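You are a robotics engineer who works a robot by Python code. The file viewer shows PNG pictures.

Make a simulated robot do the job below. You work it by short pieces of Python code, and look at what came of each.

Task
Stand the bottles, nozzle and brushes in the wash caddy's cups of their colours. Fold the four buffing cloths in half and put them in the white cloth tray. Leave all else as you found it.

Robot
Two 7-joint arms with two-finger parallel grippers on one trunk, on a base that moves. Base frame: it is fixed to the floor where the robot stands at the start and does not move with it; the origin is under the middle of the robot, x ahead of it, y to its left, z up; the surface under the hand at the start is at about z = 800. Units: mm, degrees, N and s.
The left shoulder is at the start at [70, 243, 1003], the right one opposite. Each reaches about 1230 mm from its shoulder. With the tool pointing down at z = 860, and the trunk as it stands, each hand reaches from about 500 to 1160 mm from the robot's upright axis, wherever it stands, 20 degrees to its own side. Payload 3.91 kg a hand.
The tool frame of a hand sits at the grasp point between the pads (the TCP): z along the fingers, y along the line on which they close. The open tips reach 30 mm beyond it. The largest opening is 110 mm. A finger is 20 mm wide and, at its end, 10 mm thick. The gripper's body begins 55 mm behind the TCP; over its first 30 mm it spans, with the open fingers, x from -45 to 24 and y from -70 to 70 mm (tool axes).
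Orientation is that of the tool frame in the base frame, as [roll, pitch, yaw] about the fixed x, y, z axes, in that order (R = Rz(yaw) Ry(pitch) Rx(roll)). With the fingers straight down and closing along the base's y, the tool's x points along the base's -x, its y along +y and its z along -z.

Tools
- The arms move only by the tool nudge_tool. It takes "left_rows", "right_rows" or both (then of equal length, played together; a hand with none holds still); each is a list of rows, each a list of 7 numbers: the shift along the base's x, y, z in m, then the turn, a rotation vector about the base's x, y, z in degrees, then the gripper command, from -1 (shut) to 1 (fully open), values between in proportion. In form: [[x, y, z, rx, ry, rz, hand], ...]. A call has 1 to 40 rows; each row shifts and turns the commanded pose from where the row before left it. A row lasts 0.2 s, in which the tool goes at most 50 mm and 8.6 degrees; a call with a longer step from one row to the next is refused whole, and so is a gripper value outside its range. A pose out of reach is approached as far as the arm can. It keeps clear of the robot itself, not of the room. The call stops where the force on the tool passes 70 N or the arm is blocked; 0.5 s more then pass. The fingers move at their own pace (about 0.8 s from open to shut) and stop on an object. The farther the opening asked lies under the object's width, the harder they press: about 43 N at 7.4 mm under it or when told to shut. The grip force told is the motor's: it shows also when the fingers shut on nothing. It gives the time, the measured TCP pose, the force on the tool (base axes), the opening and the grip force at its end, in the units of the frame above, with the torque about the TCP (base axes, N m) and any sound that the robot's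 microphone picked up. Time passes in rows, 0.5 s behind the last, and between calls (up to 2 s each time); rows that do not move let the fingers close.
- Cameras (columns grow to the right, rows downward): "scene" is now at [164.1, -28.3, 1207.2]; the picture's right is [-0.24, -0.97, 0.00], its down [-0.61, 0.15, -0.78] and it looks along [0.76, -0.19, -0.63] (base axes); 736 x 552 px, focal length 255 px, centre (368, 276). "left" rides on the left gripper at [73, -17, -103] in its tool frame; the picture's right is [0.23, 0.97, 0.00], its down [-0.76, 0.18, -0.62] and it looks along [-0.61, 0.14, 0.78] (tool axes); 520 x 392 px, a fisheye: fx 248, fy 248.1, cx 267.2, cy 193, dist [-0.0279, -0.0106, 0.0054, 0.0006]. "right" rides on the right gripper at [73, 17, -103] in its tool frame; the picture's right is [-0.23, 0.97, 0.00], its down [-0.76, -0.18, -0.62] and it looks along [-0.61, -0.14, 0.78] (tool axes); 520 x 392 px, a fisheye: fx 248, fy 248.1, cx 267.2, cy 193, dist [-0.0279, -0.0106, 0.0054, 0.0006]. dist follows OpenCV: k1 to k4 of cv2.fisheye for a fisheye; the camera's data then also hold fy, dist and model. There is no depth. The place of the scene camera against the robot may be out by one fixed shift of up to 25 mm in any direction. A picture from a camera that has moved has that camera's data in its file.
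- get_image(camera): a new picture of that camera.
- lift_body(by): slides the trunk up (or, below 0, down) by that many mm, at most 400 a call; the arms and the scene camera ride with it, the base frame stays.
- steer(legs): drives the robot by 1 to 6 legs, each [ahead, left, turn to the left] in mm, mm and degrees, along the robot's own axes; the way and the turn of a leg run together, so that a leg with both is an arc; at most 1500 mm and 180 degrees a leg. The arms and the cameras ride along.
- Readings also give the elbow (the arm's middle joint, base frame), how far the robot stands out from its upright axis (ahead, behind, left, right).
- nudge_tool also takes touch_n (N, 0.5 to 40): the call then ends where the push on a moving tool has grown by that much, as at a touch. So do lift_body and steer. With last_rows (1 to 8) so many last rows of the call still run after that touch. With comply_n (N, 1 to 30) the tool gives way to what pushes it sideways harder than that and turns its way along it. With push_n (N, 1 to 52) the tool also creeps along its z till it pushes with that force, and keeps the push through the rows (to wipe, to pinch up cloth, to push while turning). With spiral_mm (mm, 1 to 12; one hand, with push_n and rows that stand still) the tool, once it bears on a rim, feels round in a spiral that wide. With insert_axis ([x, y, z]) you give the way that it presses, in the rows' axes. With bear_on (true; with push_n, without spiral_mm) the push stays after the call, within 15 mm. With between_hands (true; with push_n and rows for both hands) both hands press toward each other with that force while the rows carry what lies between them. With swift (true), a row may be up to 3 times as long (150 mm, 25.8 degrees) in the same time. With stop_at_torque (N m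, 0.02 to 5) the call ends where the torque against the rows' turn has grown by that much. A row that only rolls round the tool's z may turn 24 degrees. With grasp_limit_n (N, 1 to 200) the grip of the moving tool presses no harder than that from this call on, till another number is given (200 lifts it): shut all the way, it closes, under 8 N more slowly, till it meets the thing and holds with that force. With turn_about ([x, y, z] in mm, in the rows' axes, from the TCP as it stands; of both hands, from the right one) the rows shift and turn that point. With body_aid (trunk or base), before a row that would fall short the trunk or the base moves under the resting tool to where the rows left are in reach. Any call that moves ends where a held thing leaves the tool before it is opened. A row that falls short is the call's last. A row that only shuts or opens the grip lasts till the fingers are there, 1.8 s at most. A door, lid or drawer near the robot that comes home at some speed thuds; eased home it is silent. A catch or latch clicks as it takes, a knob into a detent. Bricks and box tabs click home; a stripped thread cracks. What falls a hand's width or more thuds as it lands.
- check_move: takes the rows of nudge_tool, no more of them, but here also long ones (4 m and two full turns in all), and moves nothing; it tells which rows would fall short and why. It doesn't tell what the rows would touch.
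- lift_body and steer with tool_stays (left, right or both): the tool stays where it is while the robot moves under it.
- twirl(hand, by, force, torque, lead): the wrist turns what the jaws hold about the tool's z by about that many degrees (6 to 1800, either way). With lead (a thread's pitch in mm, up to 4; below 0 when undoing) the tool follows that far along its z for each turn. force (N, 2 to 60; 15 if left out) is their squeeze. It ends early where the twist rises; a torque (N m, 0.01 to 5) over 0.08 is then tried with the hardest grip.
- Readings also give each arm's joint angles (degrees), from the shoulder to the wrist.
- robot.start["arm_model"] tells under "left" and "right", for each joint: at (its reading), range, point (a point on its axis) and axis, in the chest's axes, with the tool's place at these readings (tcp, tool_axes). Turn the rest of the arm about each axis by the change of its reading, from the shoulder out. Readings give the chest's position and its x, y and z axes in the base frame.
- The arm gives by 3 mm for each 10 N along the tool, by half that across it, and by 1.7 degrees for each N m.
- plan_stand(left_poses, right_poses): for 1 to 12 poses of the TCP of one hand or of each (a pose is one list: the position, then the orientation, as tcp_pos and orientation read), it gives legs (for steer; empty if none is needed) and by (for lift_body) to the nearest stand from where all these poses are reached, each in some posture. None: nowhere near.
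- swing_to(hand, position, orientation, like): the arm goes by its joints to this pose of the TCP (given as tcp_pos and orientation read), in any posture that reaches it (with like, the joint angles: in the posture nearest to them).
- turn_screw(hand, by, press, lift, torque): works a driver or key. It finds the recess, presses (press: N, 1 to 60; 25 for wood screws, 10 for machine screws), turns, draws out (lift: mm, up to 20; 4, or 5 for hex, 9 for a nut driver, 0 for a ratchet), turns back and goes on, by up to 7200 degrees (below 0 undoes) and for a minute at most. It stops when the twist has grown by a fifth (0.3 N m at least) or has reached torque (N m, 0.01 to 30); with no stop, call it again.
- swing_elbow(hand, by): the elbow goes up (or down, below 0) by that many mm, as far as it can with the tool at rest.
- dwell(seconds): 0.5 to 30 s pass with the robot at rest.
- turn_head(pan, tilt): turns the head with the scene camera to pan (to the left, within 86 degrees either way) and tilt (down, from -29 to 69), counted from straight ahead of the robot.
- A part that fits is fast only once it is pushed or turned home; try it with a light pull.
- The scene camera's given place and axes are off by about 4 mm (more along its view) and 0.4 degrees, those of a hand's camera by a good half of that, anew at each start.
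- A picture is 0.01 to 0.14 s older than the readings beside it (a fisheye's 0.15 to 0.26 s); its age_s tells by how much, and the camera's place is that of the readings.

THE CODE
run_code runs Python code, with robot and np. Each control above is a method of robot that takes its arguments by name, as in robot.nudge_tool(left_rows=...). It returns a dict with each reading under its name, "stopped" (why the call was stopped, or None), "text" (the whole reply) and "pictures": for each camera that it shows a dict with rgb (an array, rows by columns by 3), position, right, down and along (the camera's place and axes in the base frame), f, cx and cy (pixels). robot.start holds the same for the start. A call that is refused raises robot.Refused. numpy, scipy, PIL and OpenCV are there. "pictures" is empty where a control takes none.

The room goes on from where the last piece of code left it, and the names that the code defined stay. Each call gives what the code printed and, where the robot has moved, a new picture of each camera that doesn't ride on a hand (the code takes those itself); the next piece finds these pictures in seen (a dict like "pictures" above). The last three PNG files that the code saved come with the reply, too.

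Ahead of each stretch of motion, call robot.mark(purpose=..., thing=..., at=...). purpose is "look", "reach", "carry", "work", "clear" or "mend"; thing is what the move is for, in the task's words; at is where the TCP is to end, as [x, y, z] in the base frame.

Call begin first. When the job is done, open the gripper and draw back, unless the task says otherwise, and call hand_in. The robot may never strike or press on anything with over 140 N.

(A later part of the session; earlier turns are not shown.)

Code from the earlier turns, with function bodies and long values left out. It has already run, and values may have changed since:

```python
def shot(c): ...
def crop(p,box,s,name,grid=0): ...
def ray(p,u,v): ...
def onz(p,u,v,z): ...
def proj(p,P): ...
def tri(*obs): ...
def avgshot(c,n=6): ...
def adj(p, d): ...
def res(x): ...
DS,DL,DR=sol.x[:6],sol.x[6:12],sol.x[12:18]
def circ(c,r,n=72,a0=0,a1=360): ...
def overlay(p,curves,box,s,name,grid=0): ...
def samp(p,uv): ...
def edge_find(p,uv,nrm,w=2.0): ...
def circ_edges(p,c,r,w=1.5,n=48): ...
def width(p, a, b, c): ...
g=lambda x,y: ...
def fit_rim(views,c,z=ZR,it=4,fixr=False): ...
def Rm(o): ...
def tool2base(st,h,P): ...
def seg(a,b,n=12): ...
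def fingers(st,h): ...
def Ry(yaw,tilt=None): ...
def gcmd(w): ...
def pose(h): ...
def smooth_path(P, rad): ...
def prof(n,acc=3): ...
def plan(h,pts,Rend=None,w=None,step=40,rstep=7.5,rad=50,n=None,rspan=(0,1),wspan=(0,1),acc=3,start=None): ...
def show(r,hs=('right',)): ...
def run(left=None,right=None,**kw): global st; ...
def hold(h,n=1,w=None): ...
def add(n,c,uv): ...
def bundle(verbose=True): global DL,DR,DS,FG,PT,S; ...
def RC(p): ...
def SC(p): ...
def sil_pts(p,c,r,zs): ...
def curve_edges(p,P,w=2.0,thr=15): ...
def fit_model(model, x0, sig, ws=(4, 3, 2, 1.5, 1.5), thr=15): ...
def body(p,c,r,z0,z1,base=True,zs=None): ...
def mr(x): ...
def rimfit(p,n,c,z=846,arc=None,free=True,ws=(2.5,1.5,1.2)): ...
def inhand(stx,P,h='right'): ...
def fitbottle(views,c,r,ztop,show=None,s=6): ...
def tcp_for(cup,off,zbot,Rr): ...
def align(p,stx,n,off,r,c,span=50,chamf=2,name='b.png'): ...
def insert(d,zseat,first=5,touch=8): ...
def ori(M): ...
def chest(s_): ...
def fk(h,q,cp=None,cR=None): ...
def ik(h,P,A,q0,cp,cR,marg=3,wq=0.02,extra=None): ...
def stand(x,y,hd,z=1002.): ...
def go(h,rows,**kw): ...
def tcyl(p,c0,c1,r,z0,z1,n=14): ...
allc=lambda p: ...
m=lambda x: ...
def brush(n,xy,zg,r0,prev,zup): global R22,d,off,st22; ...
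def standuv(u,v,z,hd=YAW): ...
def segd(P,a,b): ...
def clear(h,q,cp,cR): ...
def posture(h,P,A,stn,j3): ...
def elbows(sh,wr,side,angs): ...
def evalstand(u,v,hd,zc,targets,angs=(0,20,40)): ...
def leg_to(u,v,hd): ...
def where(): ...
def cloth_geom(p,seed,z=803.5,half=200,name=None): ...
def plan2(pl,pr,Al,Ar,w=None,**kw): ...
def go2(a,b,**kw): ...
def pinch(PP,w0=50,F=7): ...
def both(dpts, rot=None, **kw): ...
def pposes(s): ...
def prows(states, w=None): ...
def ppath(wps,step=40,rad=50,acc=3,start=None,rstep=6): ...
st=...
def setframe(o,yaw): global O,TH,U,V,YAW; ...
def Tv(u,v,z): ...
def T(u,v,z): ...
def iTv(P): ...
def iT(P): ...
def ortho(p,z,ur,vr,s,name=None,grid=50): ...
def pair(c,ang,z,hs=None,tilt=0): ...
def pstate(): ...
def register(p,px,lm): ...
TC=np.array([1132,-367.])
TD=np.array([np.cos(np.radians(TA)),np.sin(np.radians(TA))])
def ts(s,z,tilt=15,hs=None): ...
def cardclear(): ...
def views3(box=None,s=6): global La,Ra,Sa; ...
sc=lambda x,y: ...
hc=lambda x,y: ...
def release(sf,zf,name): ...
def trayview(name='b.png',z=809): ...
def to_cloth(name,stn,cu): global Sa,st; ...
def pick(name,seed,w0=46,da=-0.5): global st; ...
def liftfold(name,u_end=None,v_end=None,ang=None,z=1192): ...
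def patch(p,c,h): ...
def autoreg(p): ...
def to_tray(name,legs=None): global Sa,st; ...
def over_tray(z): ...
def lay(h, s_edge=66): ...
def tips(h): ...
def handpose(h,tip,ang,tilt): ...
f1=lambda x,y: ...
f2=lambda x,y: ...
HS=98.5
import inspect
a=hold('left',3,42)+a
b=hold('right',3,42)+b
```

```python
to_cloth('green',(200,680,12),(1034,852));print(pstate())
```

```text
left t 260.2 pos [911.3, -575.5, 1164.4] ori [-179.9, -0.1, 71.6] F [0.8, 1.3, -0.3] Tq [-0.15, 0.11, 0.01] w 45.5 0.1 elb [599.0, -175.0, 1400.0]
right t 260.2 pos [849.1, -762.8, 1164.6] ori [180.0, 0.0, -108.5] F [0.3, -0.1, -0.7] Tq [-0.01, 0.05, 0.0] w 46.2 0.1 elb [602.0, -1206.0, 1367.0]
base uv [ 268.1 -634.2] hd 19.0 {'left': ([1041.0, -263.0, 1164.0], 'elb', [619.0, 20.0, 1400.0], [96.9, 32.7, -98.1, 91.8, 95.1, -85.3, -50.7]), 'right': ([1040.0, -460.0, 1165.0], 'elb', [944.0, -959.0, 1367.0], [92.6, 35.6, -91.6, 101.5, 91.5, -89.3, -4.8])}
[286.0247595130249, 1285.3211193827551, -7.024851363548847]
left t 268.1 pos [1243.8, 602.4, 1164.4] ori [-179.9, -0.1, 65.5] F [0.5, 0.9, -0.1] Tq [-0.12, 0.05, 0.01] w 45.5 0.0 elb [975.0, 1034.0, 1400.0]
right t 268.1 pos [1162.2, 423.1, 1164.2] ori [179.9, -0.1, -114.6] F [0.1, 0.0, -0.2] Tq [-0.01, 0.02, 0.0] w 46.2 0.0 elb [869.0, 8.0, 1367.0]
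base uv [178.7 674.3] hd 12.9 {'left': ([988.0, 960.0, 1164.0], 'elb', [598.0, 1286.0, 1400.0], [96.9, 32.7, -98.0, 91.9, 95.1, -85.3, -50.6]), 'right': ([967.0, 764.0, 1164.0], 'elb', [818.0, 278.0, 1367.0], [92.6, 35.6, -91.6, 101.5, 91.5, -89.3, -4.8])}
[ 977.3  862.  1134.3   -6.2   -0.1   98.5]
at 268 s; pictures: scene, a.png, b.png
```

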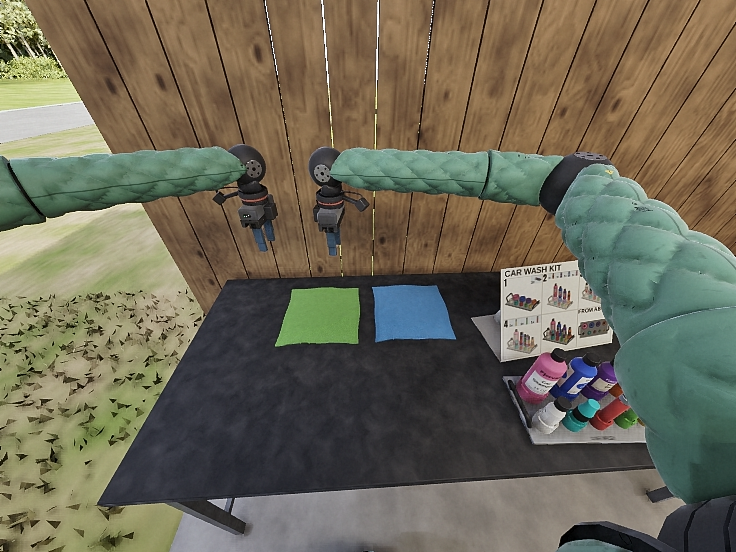

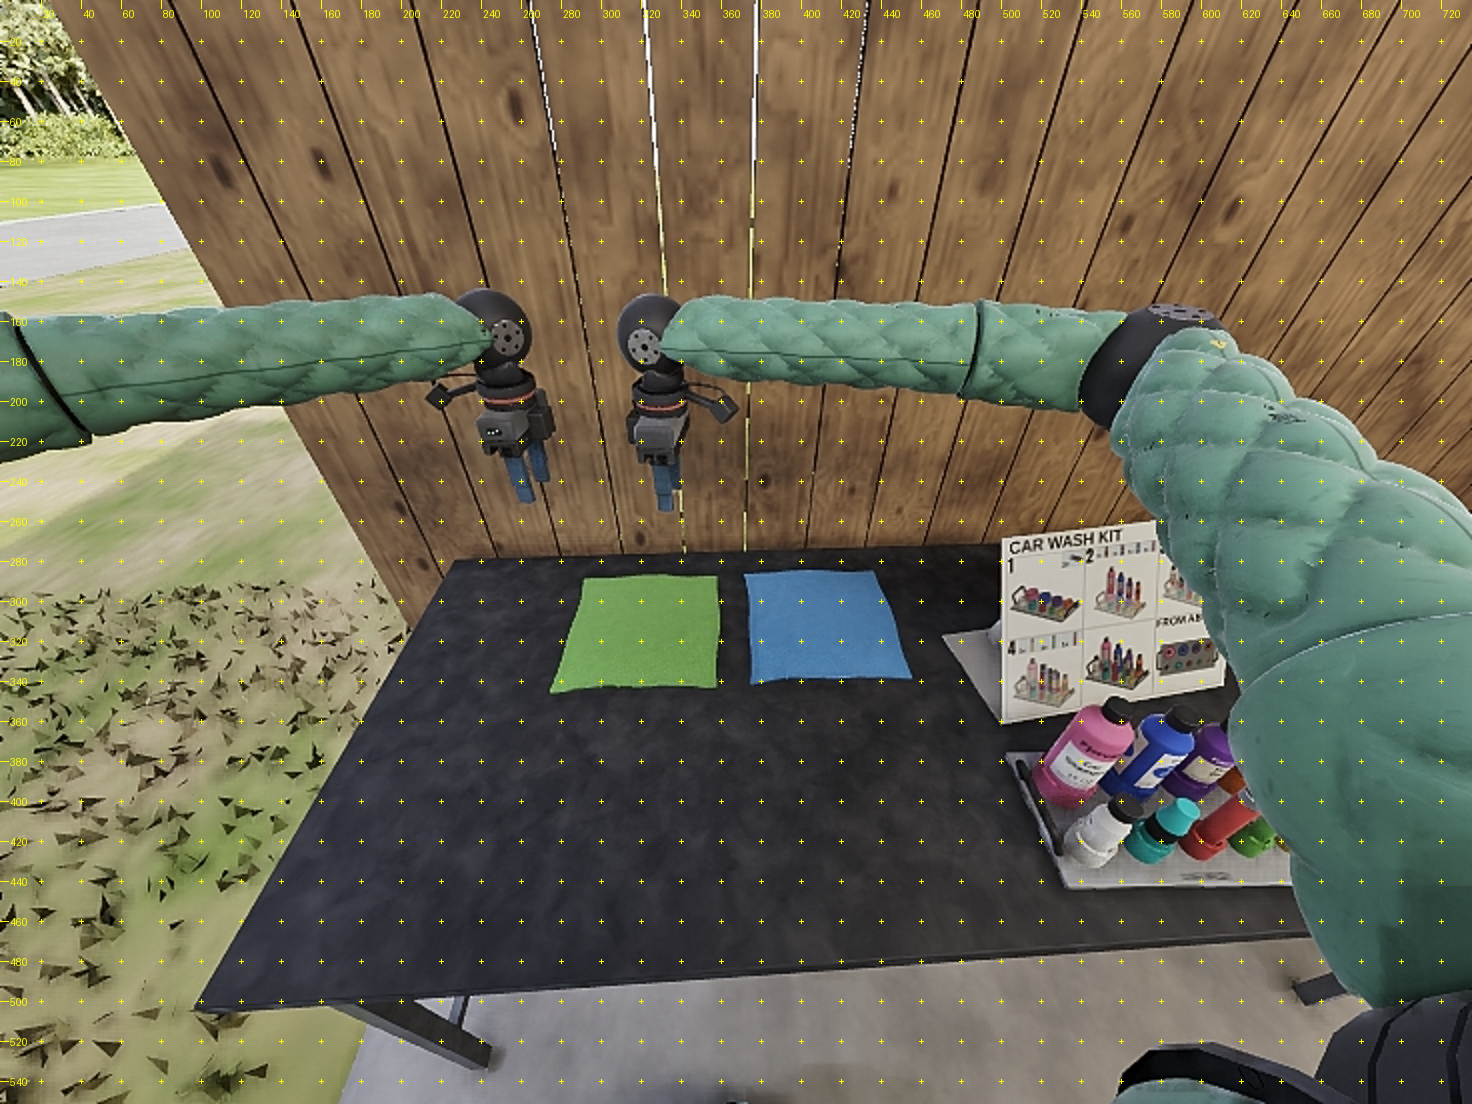

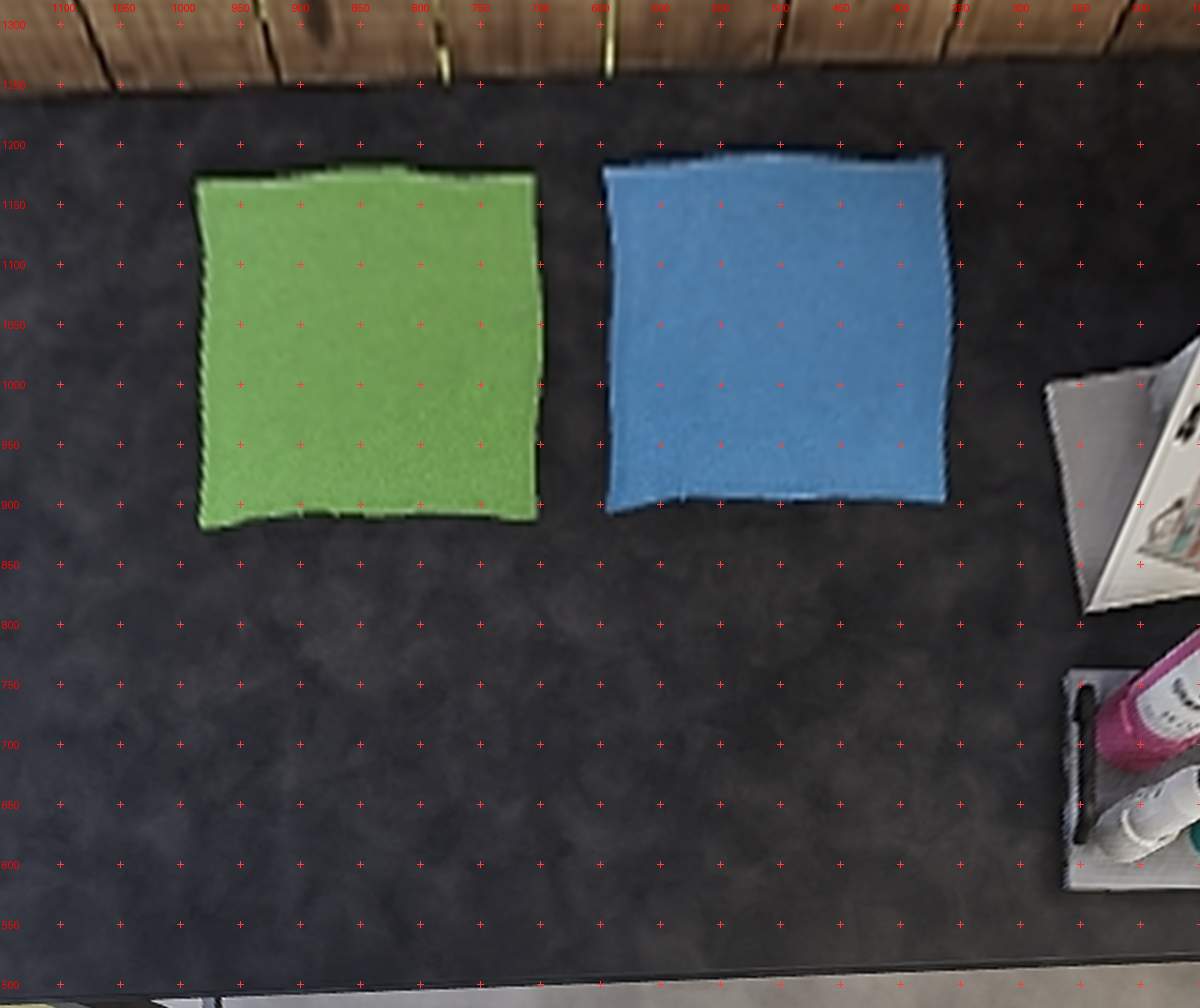

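```python
print(cloth_geom(Sa,(1034,845)))
La=adj(avgshot('left',3),DL);Ra=RC(avgshot('right',3))
ortho(La,803.5,(840,1240),(650,1050),2.5,'a.png',50);ortho(Ra,803.5,(840,1240),(650,1050),2.5,'b.png',50);ortho(Sa,803.5,(840,1240),(650,1050),2.5,'c.png',50)
```

```text
centre [1032.6  842.2] midline u 1032.9 angle 0.9 depth 285 area/depth 281
(array([1032.9,  842.2]), np.float64(0.8725913263226943))
at 268 s; pictures: a.png, b.png, c.png
```

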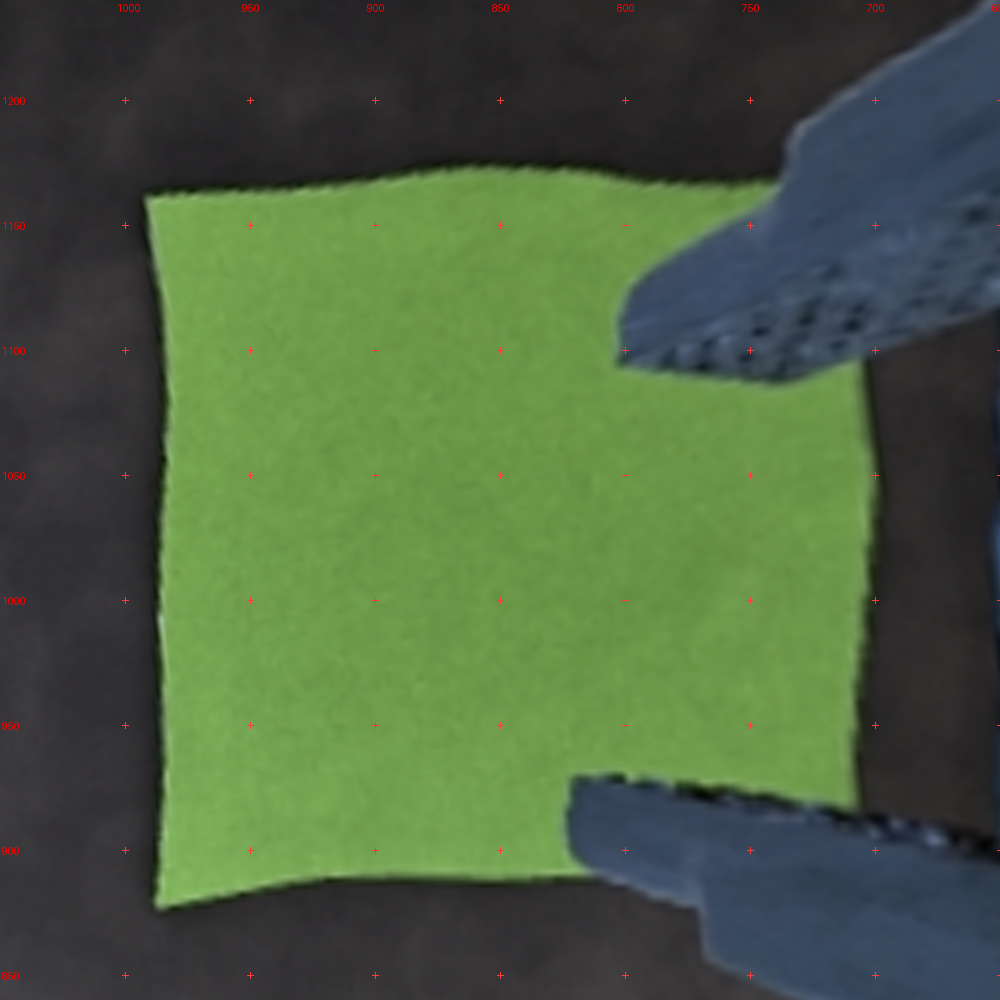

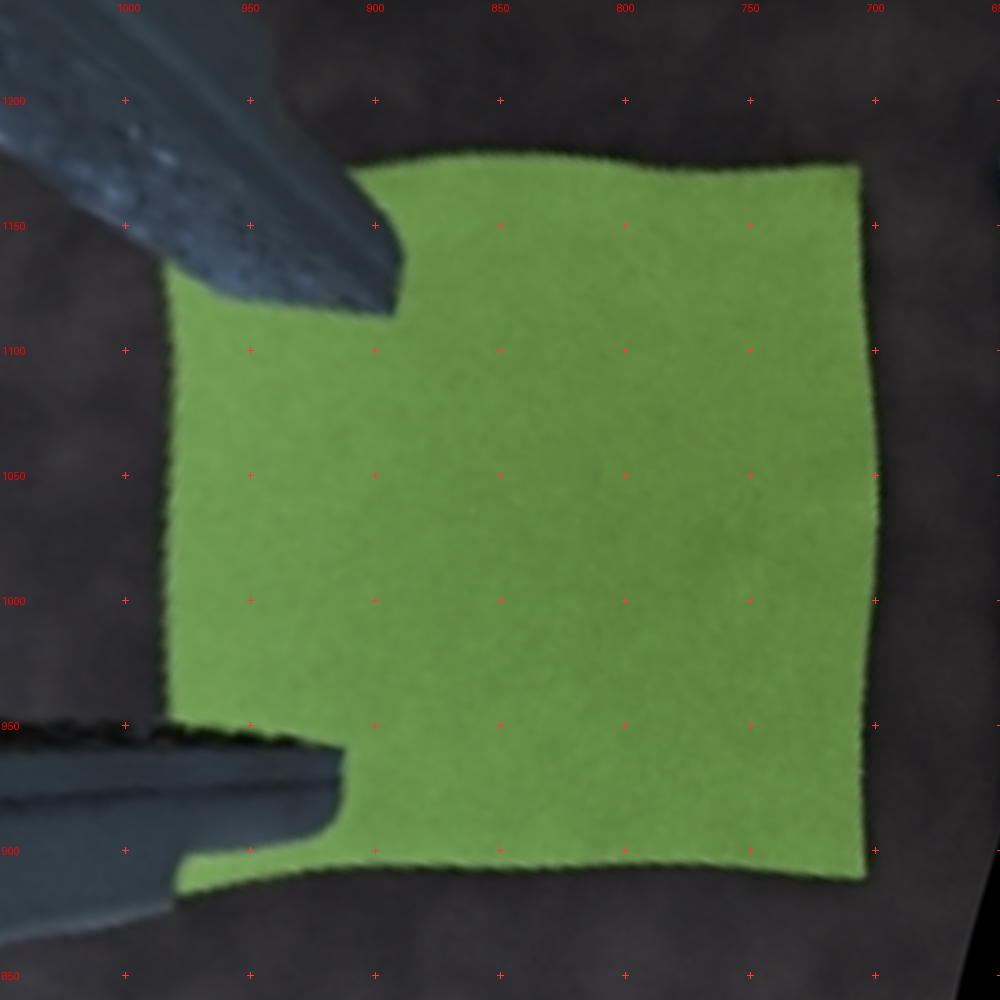

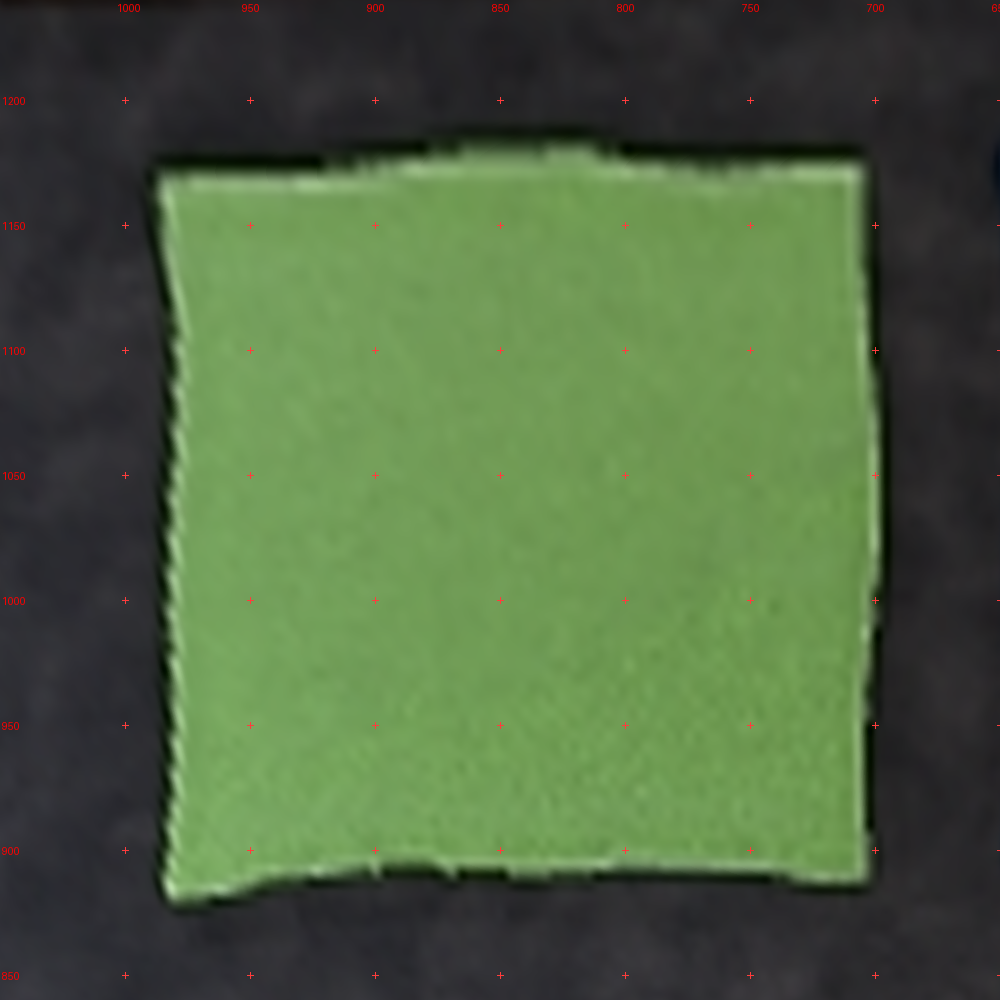

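```python
def pick2(name,c,ang,w0=46):
    global st
    robot.mark(purpose='reach',thing=name+' buffing cloth',at=T(*c,834).tolist())
    a,b=prows(ppath([[c[0],c[1],900,ang,0,HS],[c[0],c[1],807,ang,0,HS]],step=40,rad=60),w=w0)
    r=go2(a,b);cardclear();print(pstate())
    if not r or r['stopped']: return
    robot.mark(purpose='work',thing=name+' buffing cloth',at=T(*c,834).tolist())
    rr=hold('left',4,w0)+[[0,0,0,0,0,0,gcmd(w)] for w in np.arange(w0-8,12,-8.)]+hold('left',2,0)
    r=run(left=rr,right=rr,push_n=7,grasp_limit_n=200);views3();return r
HS=100
r=pick2('green',(1030.5,843.5),1.0);print(pstate())
```

```text
left t 271.3 pos [1276.5, 573.4, 836.9] ori [179.9, 0.0, 72.9] F [0.7, 1.0, 0.0] Tq [-0.13, 0.1, 0.02] w 45.5 0.1 elb [993.0, 950.0, 1229.0]
right t 271.3 pos [1218.0, 383.5, 837.6] ori [-179.8, 0.0, -107.4] F [0.6, 0.3, -0.5] Tq [-0.05, 0.08, 0.01] w 46.2 0.0 elb [877.0, 49.0, 1210.0]
base uv [178.6 674.2] hd 12.9 {'left': ([1028.0, 943.0, 837.0], 'elb', [641.0, 1212.0, 1229.0], [77.7, 23.2, -105.1, 74.0, 83.4, -67.4, -48.2]), 'right': ([1032.0, 744.0, 838.0], 'elb', [813.0, 320.0, 1210.0], [74.3, 30.5, -100.0, 82.7, 77.4, -70.3, -22.2])}
forearm clearance to card {'left': 604, 'right': 134}
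[1030.2  843.2  807.3    1.1    0.1   99.4]
left t 279.3 pos [1276.6, 572.5, 833.9] ori [179.8, -0.1, 72.6] F [1.6, 0.1, 7.1] Tq [-0.17, 0.02, 0.01] w 5.2 10.8 elb [993.0, 948.0, 1225.0]
right t 279.3 pos [1218.0, 383.9, 833.5] ori [179.9, 0.0, -107.3] F [0.0, 0.9, 6.7] Tq [0.05, 0.1, 0.05] w 4.1 43.4 elb [877.0, 51.0, 1206.0]
[1030.3  843.   803.7    0.9    0.1   98.8]
at 279 s; pictures: scene, a.png, c.png
```

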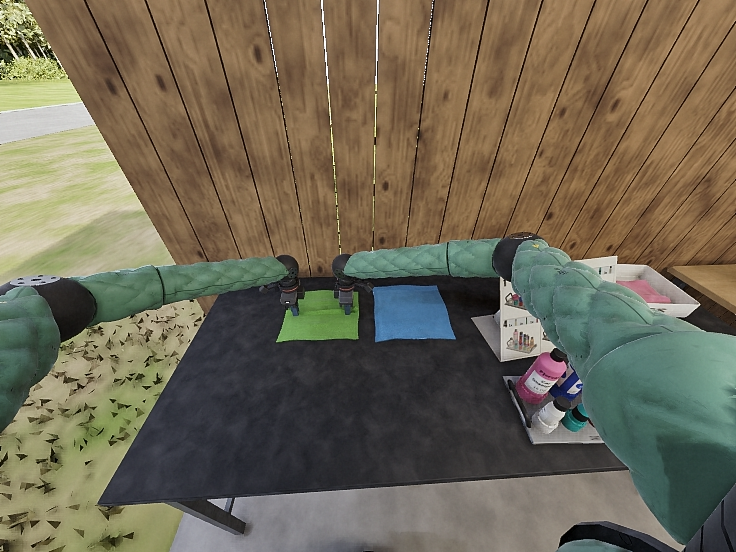

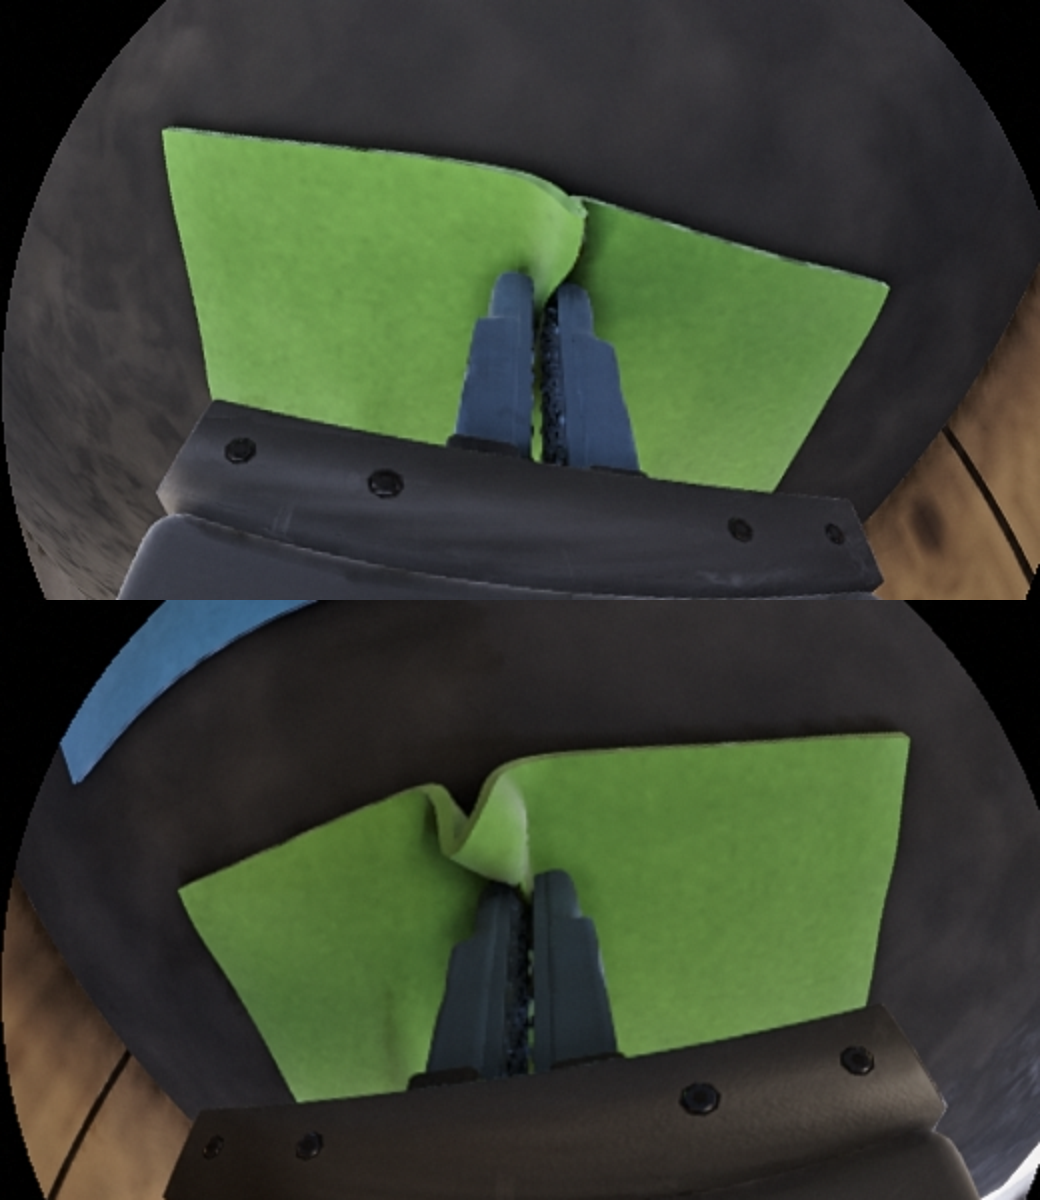

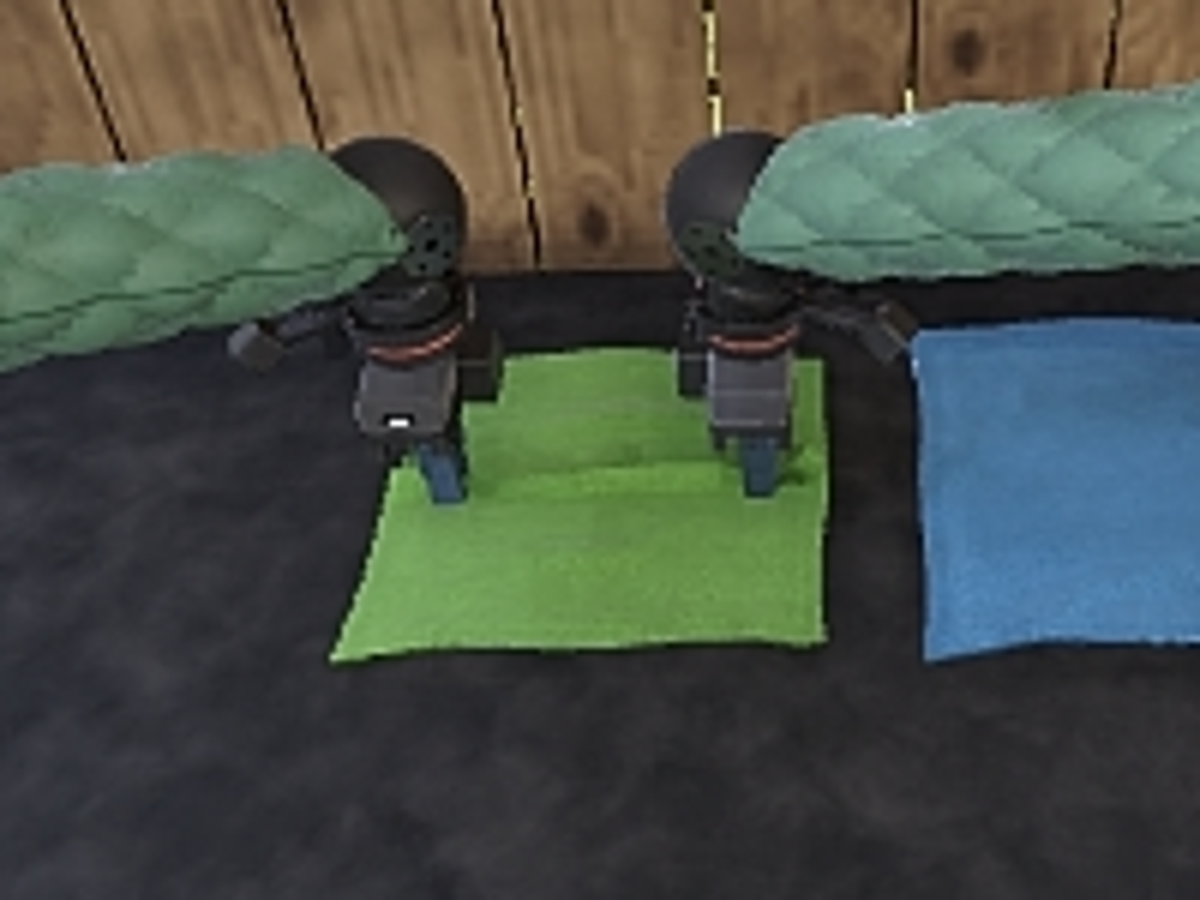

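```python
r=liftfold('green',835,835,-4)
```

```text
left t 284.0 pos [1096.7, 624.5, 1219.3] ori [-179.7, 0.2, 68.1] F [0.1, -0.4, -0.3] Tq [-0.15, 0.06, 0.02] w 5.2 10.4 elb [935.0, 1104.0, 1422.0]
right t 284.0 pos [1021.7, 440.1, 1218.7] ori [-179.7, 0.1, -111.9] F [0.9, 1.4, -0.1] Tq [-0.01, 0.06, 0.09] w 4.1 42.6 elb [837.0, -29.0, 1389.0]
base uv [178.6 674.2] hd 12.9 {'left': ([841.0, 935.0, 1219.0], 'elb', [538.0, 1340.0, 1422.0], [100.4, 41.1, -94.8, 113.1, 97.9, -88.7, -35.0]), 'right': ([828.0, 736.0, 1219.0], 'elb', [799.0, 233.0, 1389.0], [95.5, 40.7, -88.2, 120.2, 95.4, -92.4, 6.3])}
[ 834.7  835.5 1189.    -3.8    0.    99.5]
at 284 s; pictures: scene, a.png, c.png
```

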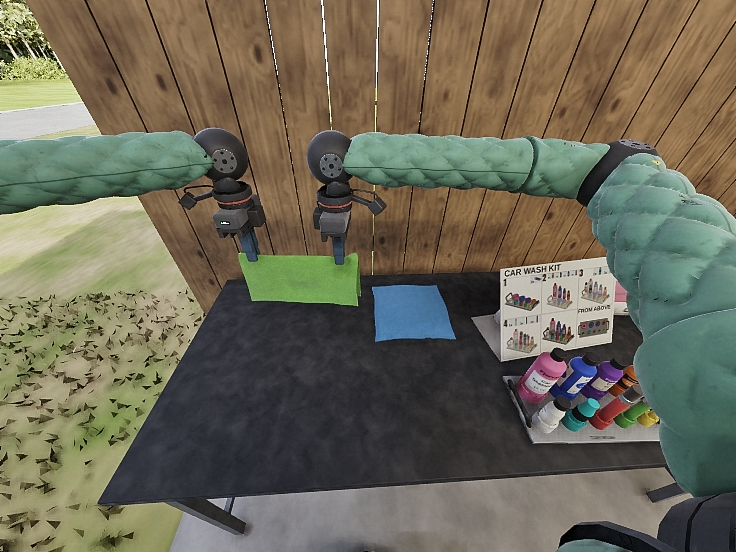

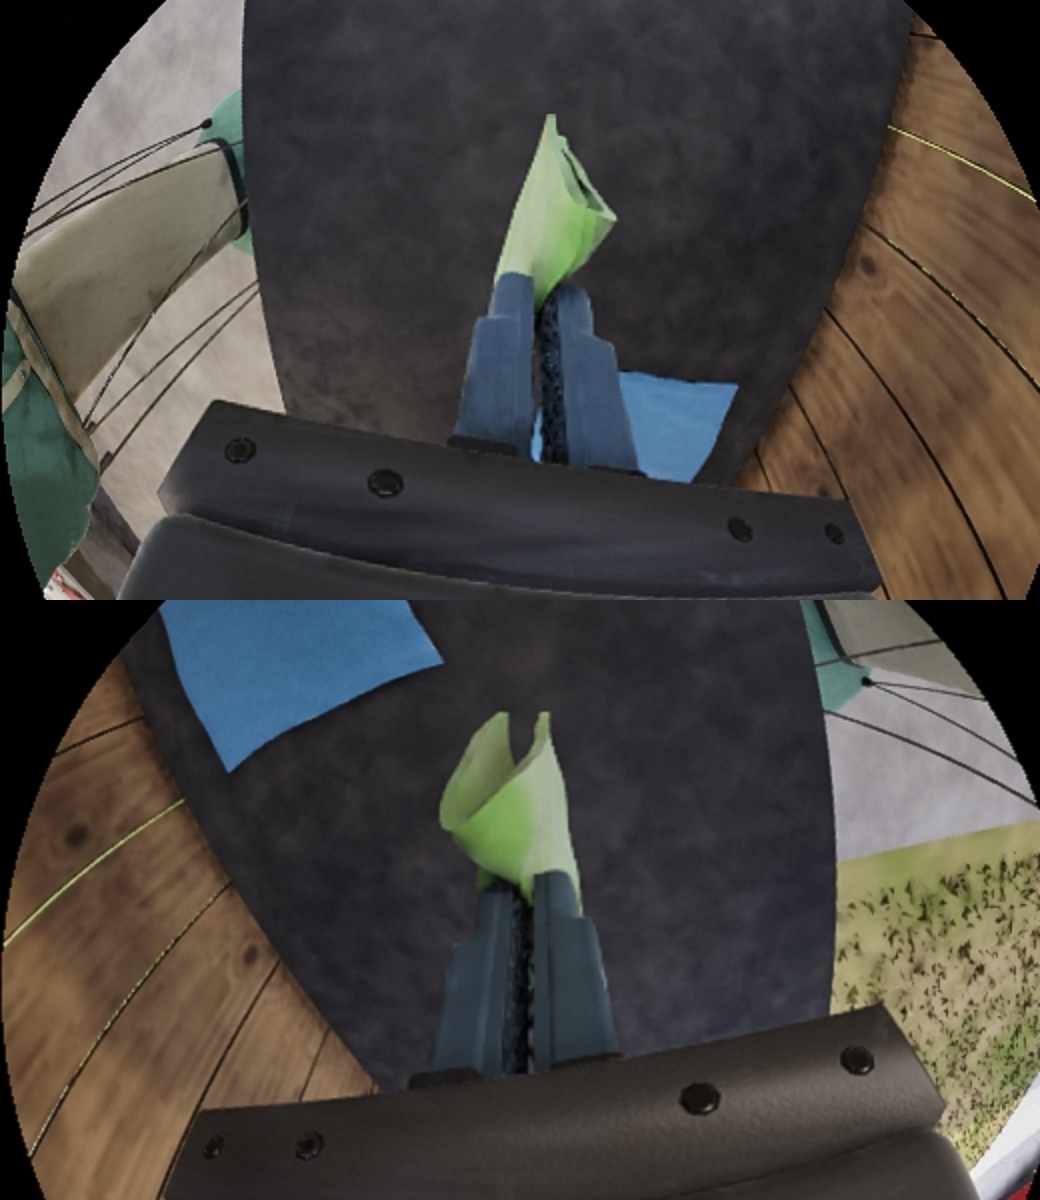

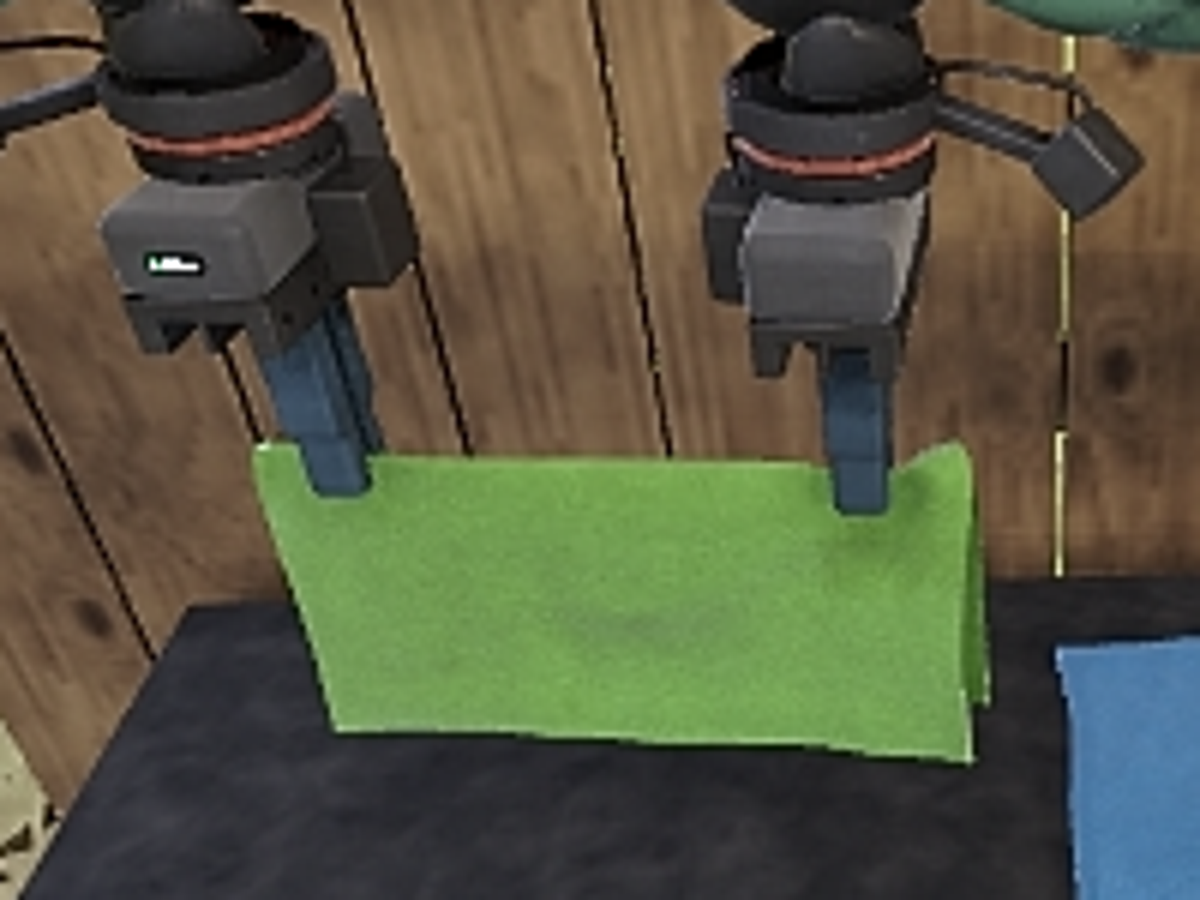

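```python
HS=99.5
to_tray('green')
```

```text
[[-277.97844104853755, -1281.2917451484202, 5.575148636451153]]
left t 291.8 pos [762.3, -554.0, 1219.0] ori [-179.7, 0.2, 73.9] F [0.0, -0.9, -0.4] Tq [-0.14, 0.05, -0.01] w 5.2 9.4 elb [551.0, -95.0, 1422.0]
right t 291.8 pos [706.4, -745.7, 1218.4] ori [-179.7, 0.1, -106.1] F [0.6, 1.7, -0.7] Tq [0.03, 0.0, -0.03] w 4.1 43.0 elb [571.0, -1232.0, 1389.0]
boardFL 0.99 -5 -6; boardFR 0.98 -6 -6; cadNR 0.99 -5 -6; cadFR 0.98 -5 -6; cardR 0.99 -5 -6; cardL 0.97 -4 -5; trayNLb 0.99 -6 -8; trayNRb 0.99 -6 -7; 
frame [-0.65, -2.82, -18.37] res [-0.4  0.2 -0.1  0.1  0.2  0.2  0.1 -0.2 -0.2 -0.4 -0.4 -1.2  1.2  0.8  0.   0.2]
base uv [ 269.8 -610.9] hd 19.1 {'left': ([898.0, -283.0, 1219.0], 'elb', [553.0, 86.0, 1422.0], [100.4, 41.1, -94.8, 113.1, 97.9, -88.7, -35.1]), 'right': ([905.0, -482.0, 1218.0], 'elb', [930.0, -986.0, 1389.0], [95.5, 40.7, -88.2, 120.2, 95.4, -92.3, 6.4])}
[ 901.5 -382.4 1188.7    2.2    0.    99.8]
at 292 s; pictures: scene
```

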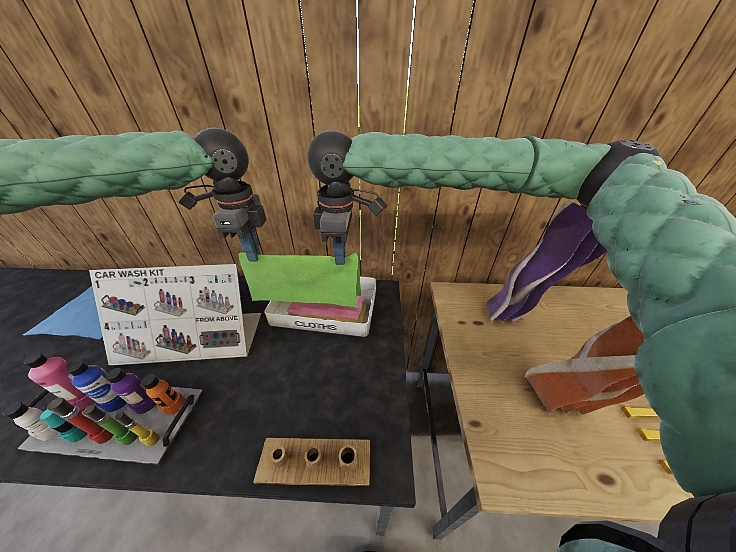

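```python
r=over_tray(968)
```

```text
left t 296.0 pos [1061.2, -642.4, 997.2] ori [165.2, 0.2, 68.7] F [0.1, -0.4, -0.1] Tq [-0.07, 0.11, -0.03] w 5.2 9.2 elb [649.0, -281.0, 1293.0]
right t 296.0 pos [987.7, -828.0, 996.9] ori [-165.1, 0.3, -111.3] F [0.8, 0.9, -0.4] Tq [0.08, 0.14, 0.06] w 4.1 42.8 elb [604.0, -1179.0, 1293.0]
base uv [ 269.7 -610.7] hd 19.1 {'left': ([1209.0, -272.0, 997.0], 'elb', [704.0, -59.0, 1293.0], [84.7, 18.8, -98.5, 67.5, 81.5, -65.0, -60.4]), 'right': ([1198.0, -472.0, 997.0], 'elb', [945.0, -926.0, 1293.0], [84.0, 34.1, -97.6, 85.8, 70.3, -74.5, -11.9])}
forearm clearance to card {'left': 108, 'right': 316}
[1211.4 -372.3  968.1   -3.2   14.8   99.7]
at 297 s; pictures: scene, a.png, c.png
```

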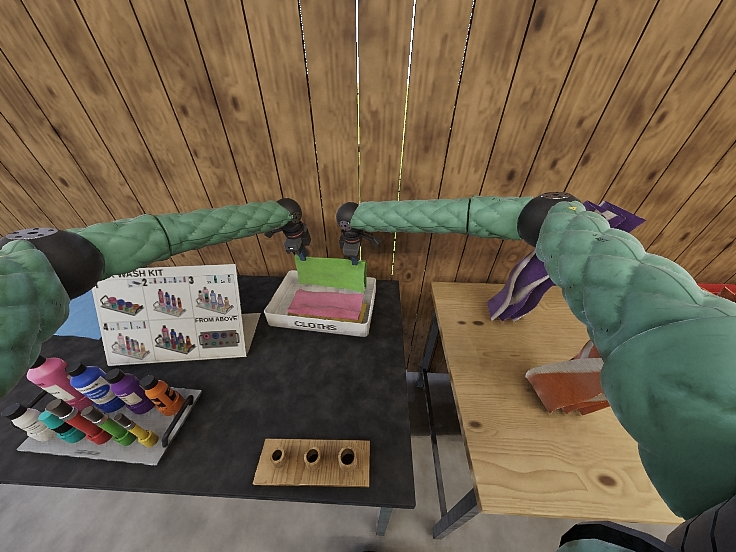

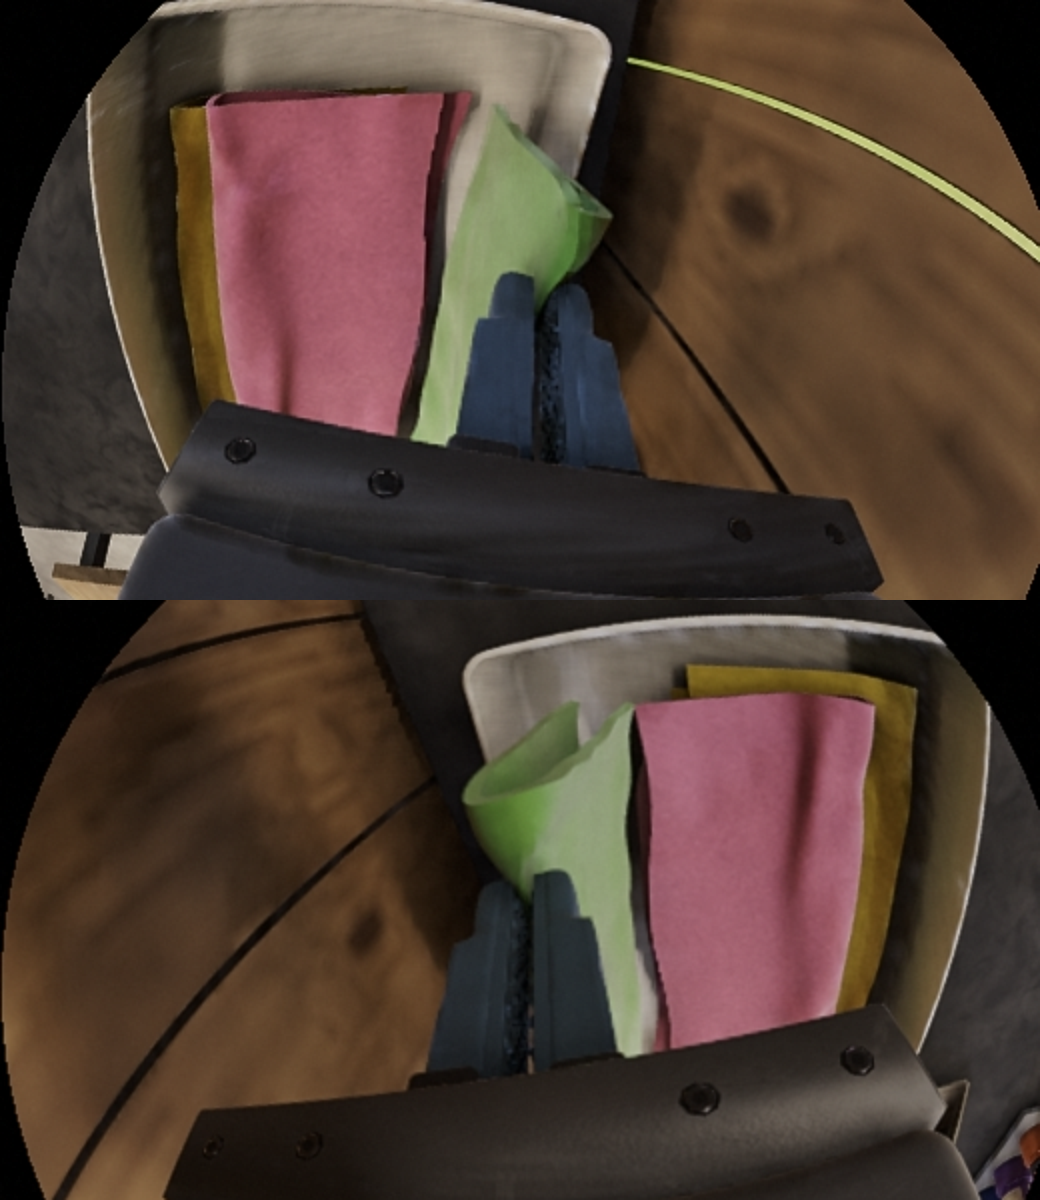

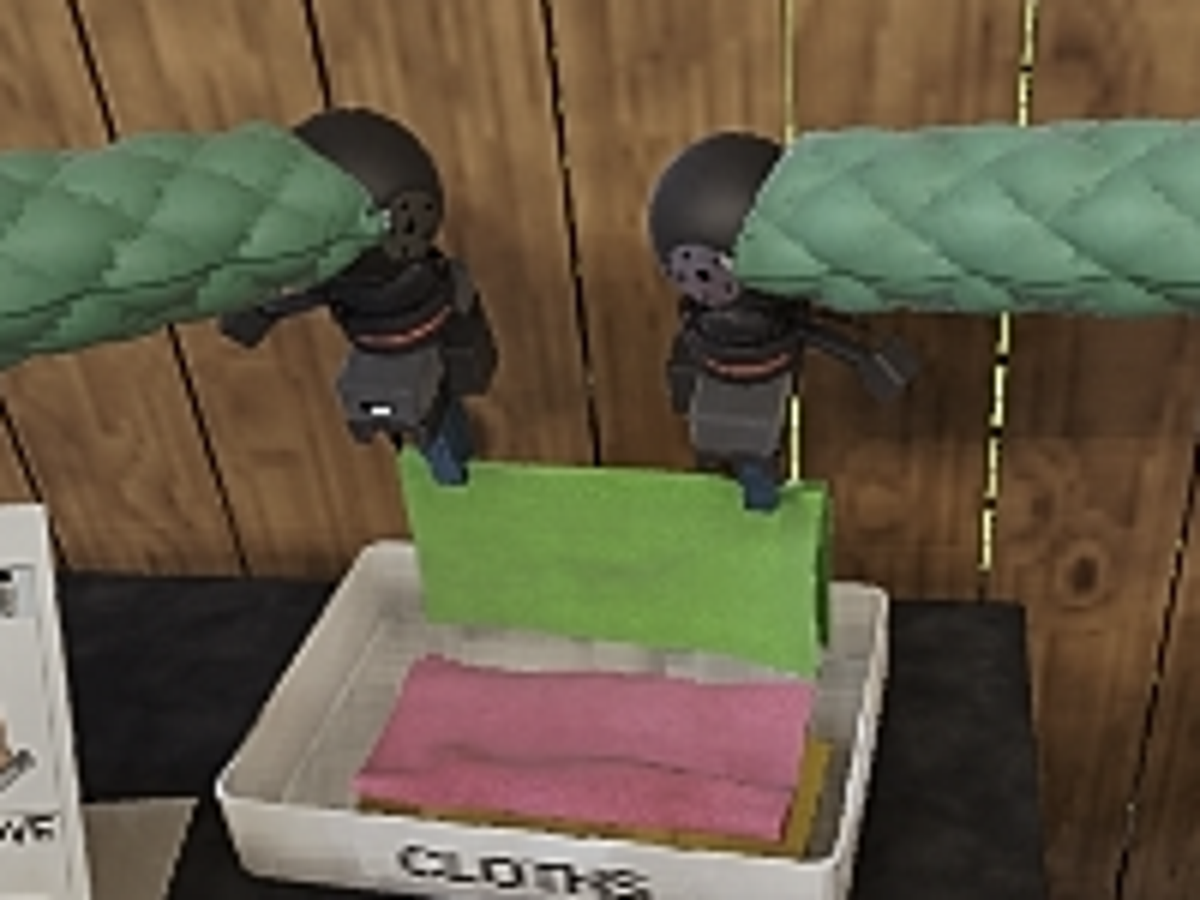

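```python
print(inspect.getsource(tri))
uv=proj(Sa,[T(*pstate()[:3])])[0].astype(int);bx=np.array([uv[0]-100,uv[1]-80])
def sp(x,y): return bx+np.array([x,y])/6-0.5+1/12
def lp(x,y): return np.array([x,y])/2-0.25
def rp(x,y): return np.array([x,y-600])/2-0.25
def sz(P):
    q=iT(P);d=q[:2]-TC;return np.round([d@TD,d@np.array([-TD[1],TD[0]]),q[2]],0)
for nm,c,p,s in (('gL',La,lp(497,105),sp(428,622)),('gR near',Ra,rp(631,705),sp(818,678)),('gR far',Ra,rp(576,702),sp(831,645)),('pinkFL',La,lp(444,94),sp(428,656)),('pinkFR',Ra,rp(636,704),sp(812,683)),('pinkNL',La,lp(208,104),sp(357,772)),('pinkNR',Ra,rp(873,706),sp(783,838))):
    o=tri([(c,p),(Sa,s)]);print(nm,o, sz(o[0] if isinstance(o,tuple) else o))
```

```text
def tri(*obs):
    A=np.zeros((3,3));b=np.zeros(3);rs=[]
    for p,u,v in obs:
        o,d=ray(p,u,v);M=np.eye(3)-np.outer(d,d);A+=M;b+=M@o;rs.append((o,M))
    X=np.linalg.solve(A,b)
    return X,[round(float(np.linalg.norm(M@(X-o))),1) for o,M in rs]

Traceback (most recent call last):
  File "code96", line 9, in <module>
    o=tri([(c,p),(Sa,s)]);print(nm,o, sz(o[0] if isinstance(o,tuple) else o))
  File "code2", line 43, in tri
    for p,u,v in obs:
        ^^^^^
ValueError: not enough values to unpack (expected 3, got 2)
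at 297 s; pictures: none, as the robot has not moved
```

```python
for nm,c,p,s in (('gL',La,lp(497,105),sp(428,622)),('gR near',Ra,rp(631,705),sp(818,678)),('gR far',Ra,rp(576,702),sp(831,645)),('pinkFL',La,lp(444,94),sp(428,656)),('pinkFR',Ra,rp(636,704),sp(812,683)),('pinkNL',La,lp(208,104),sp(357,772)),('pinkNR',Ra,rp(873,706),sp(783,838))):
    o=tri((c,*p),(Sa,*s));print(nm,o[1], sz(o[0]))
trayview(z=818)
```

```text
gL [1.6, 1.6] [ 83. 140. 832.]
gR near [1.6, 1.6] [  55. -138.  844.]
gR far [1.1, 1.1] [  79. -144.  852.]
pinkFL [5.7, 5.7] [ 58. 137. 820.]
pinkFR [0.1, 0.1] [  53. -136.  841.]
pinkNL [4.0, 4.0] [-67. 133. 838.]
pinkNR [2.6, 2.6] [ -73. -136.  830.]
at 297 s; pictures: b.png
```

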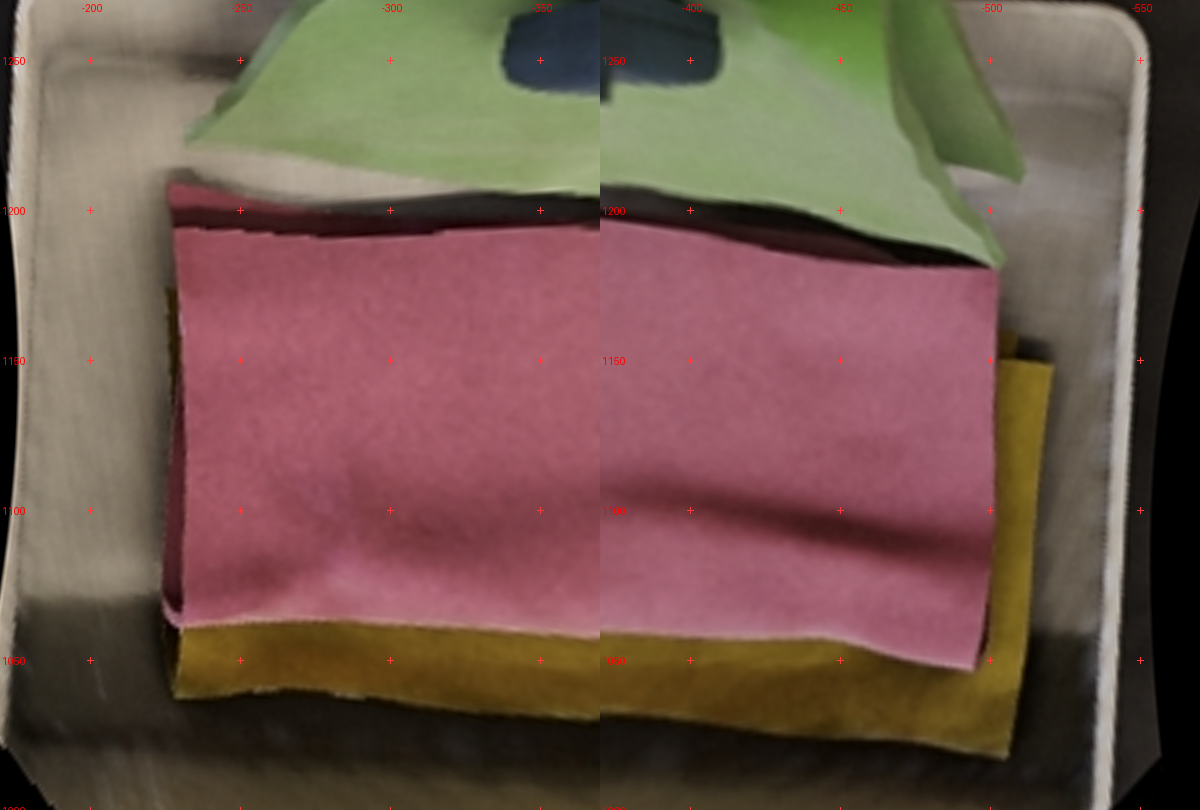

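```python
La=adj(avgshot('left',6),DL);Ra=RC(avgshot('right',6));Sa=SC(avgshot('scene',8))
crop(Ra,(260,0,480,240),5,'a.png',20);crop(La,(60,0,300,240),5,'b.png',20);crop(Sa,(260,250,385,340),10,'c.png',10)
```

```text
at 297 s; pictures: a.png, b.png, c.png
```

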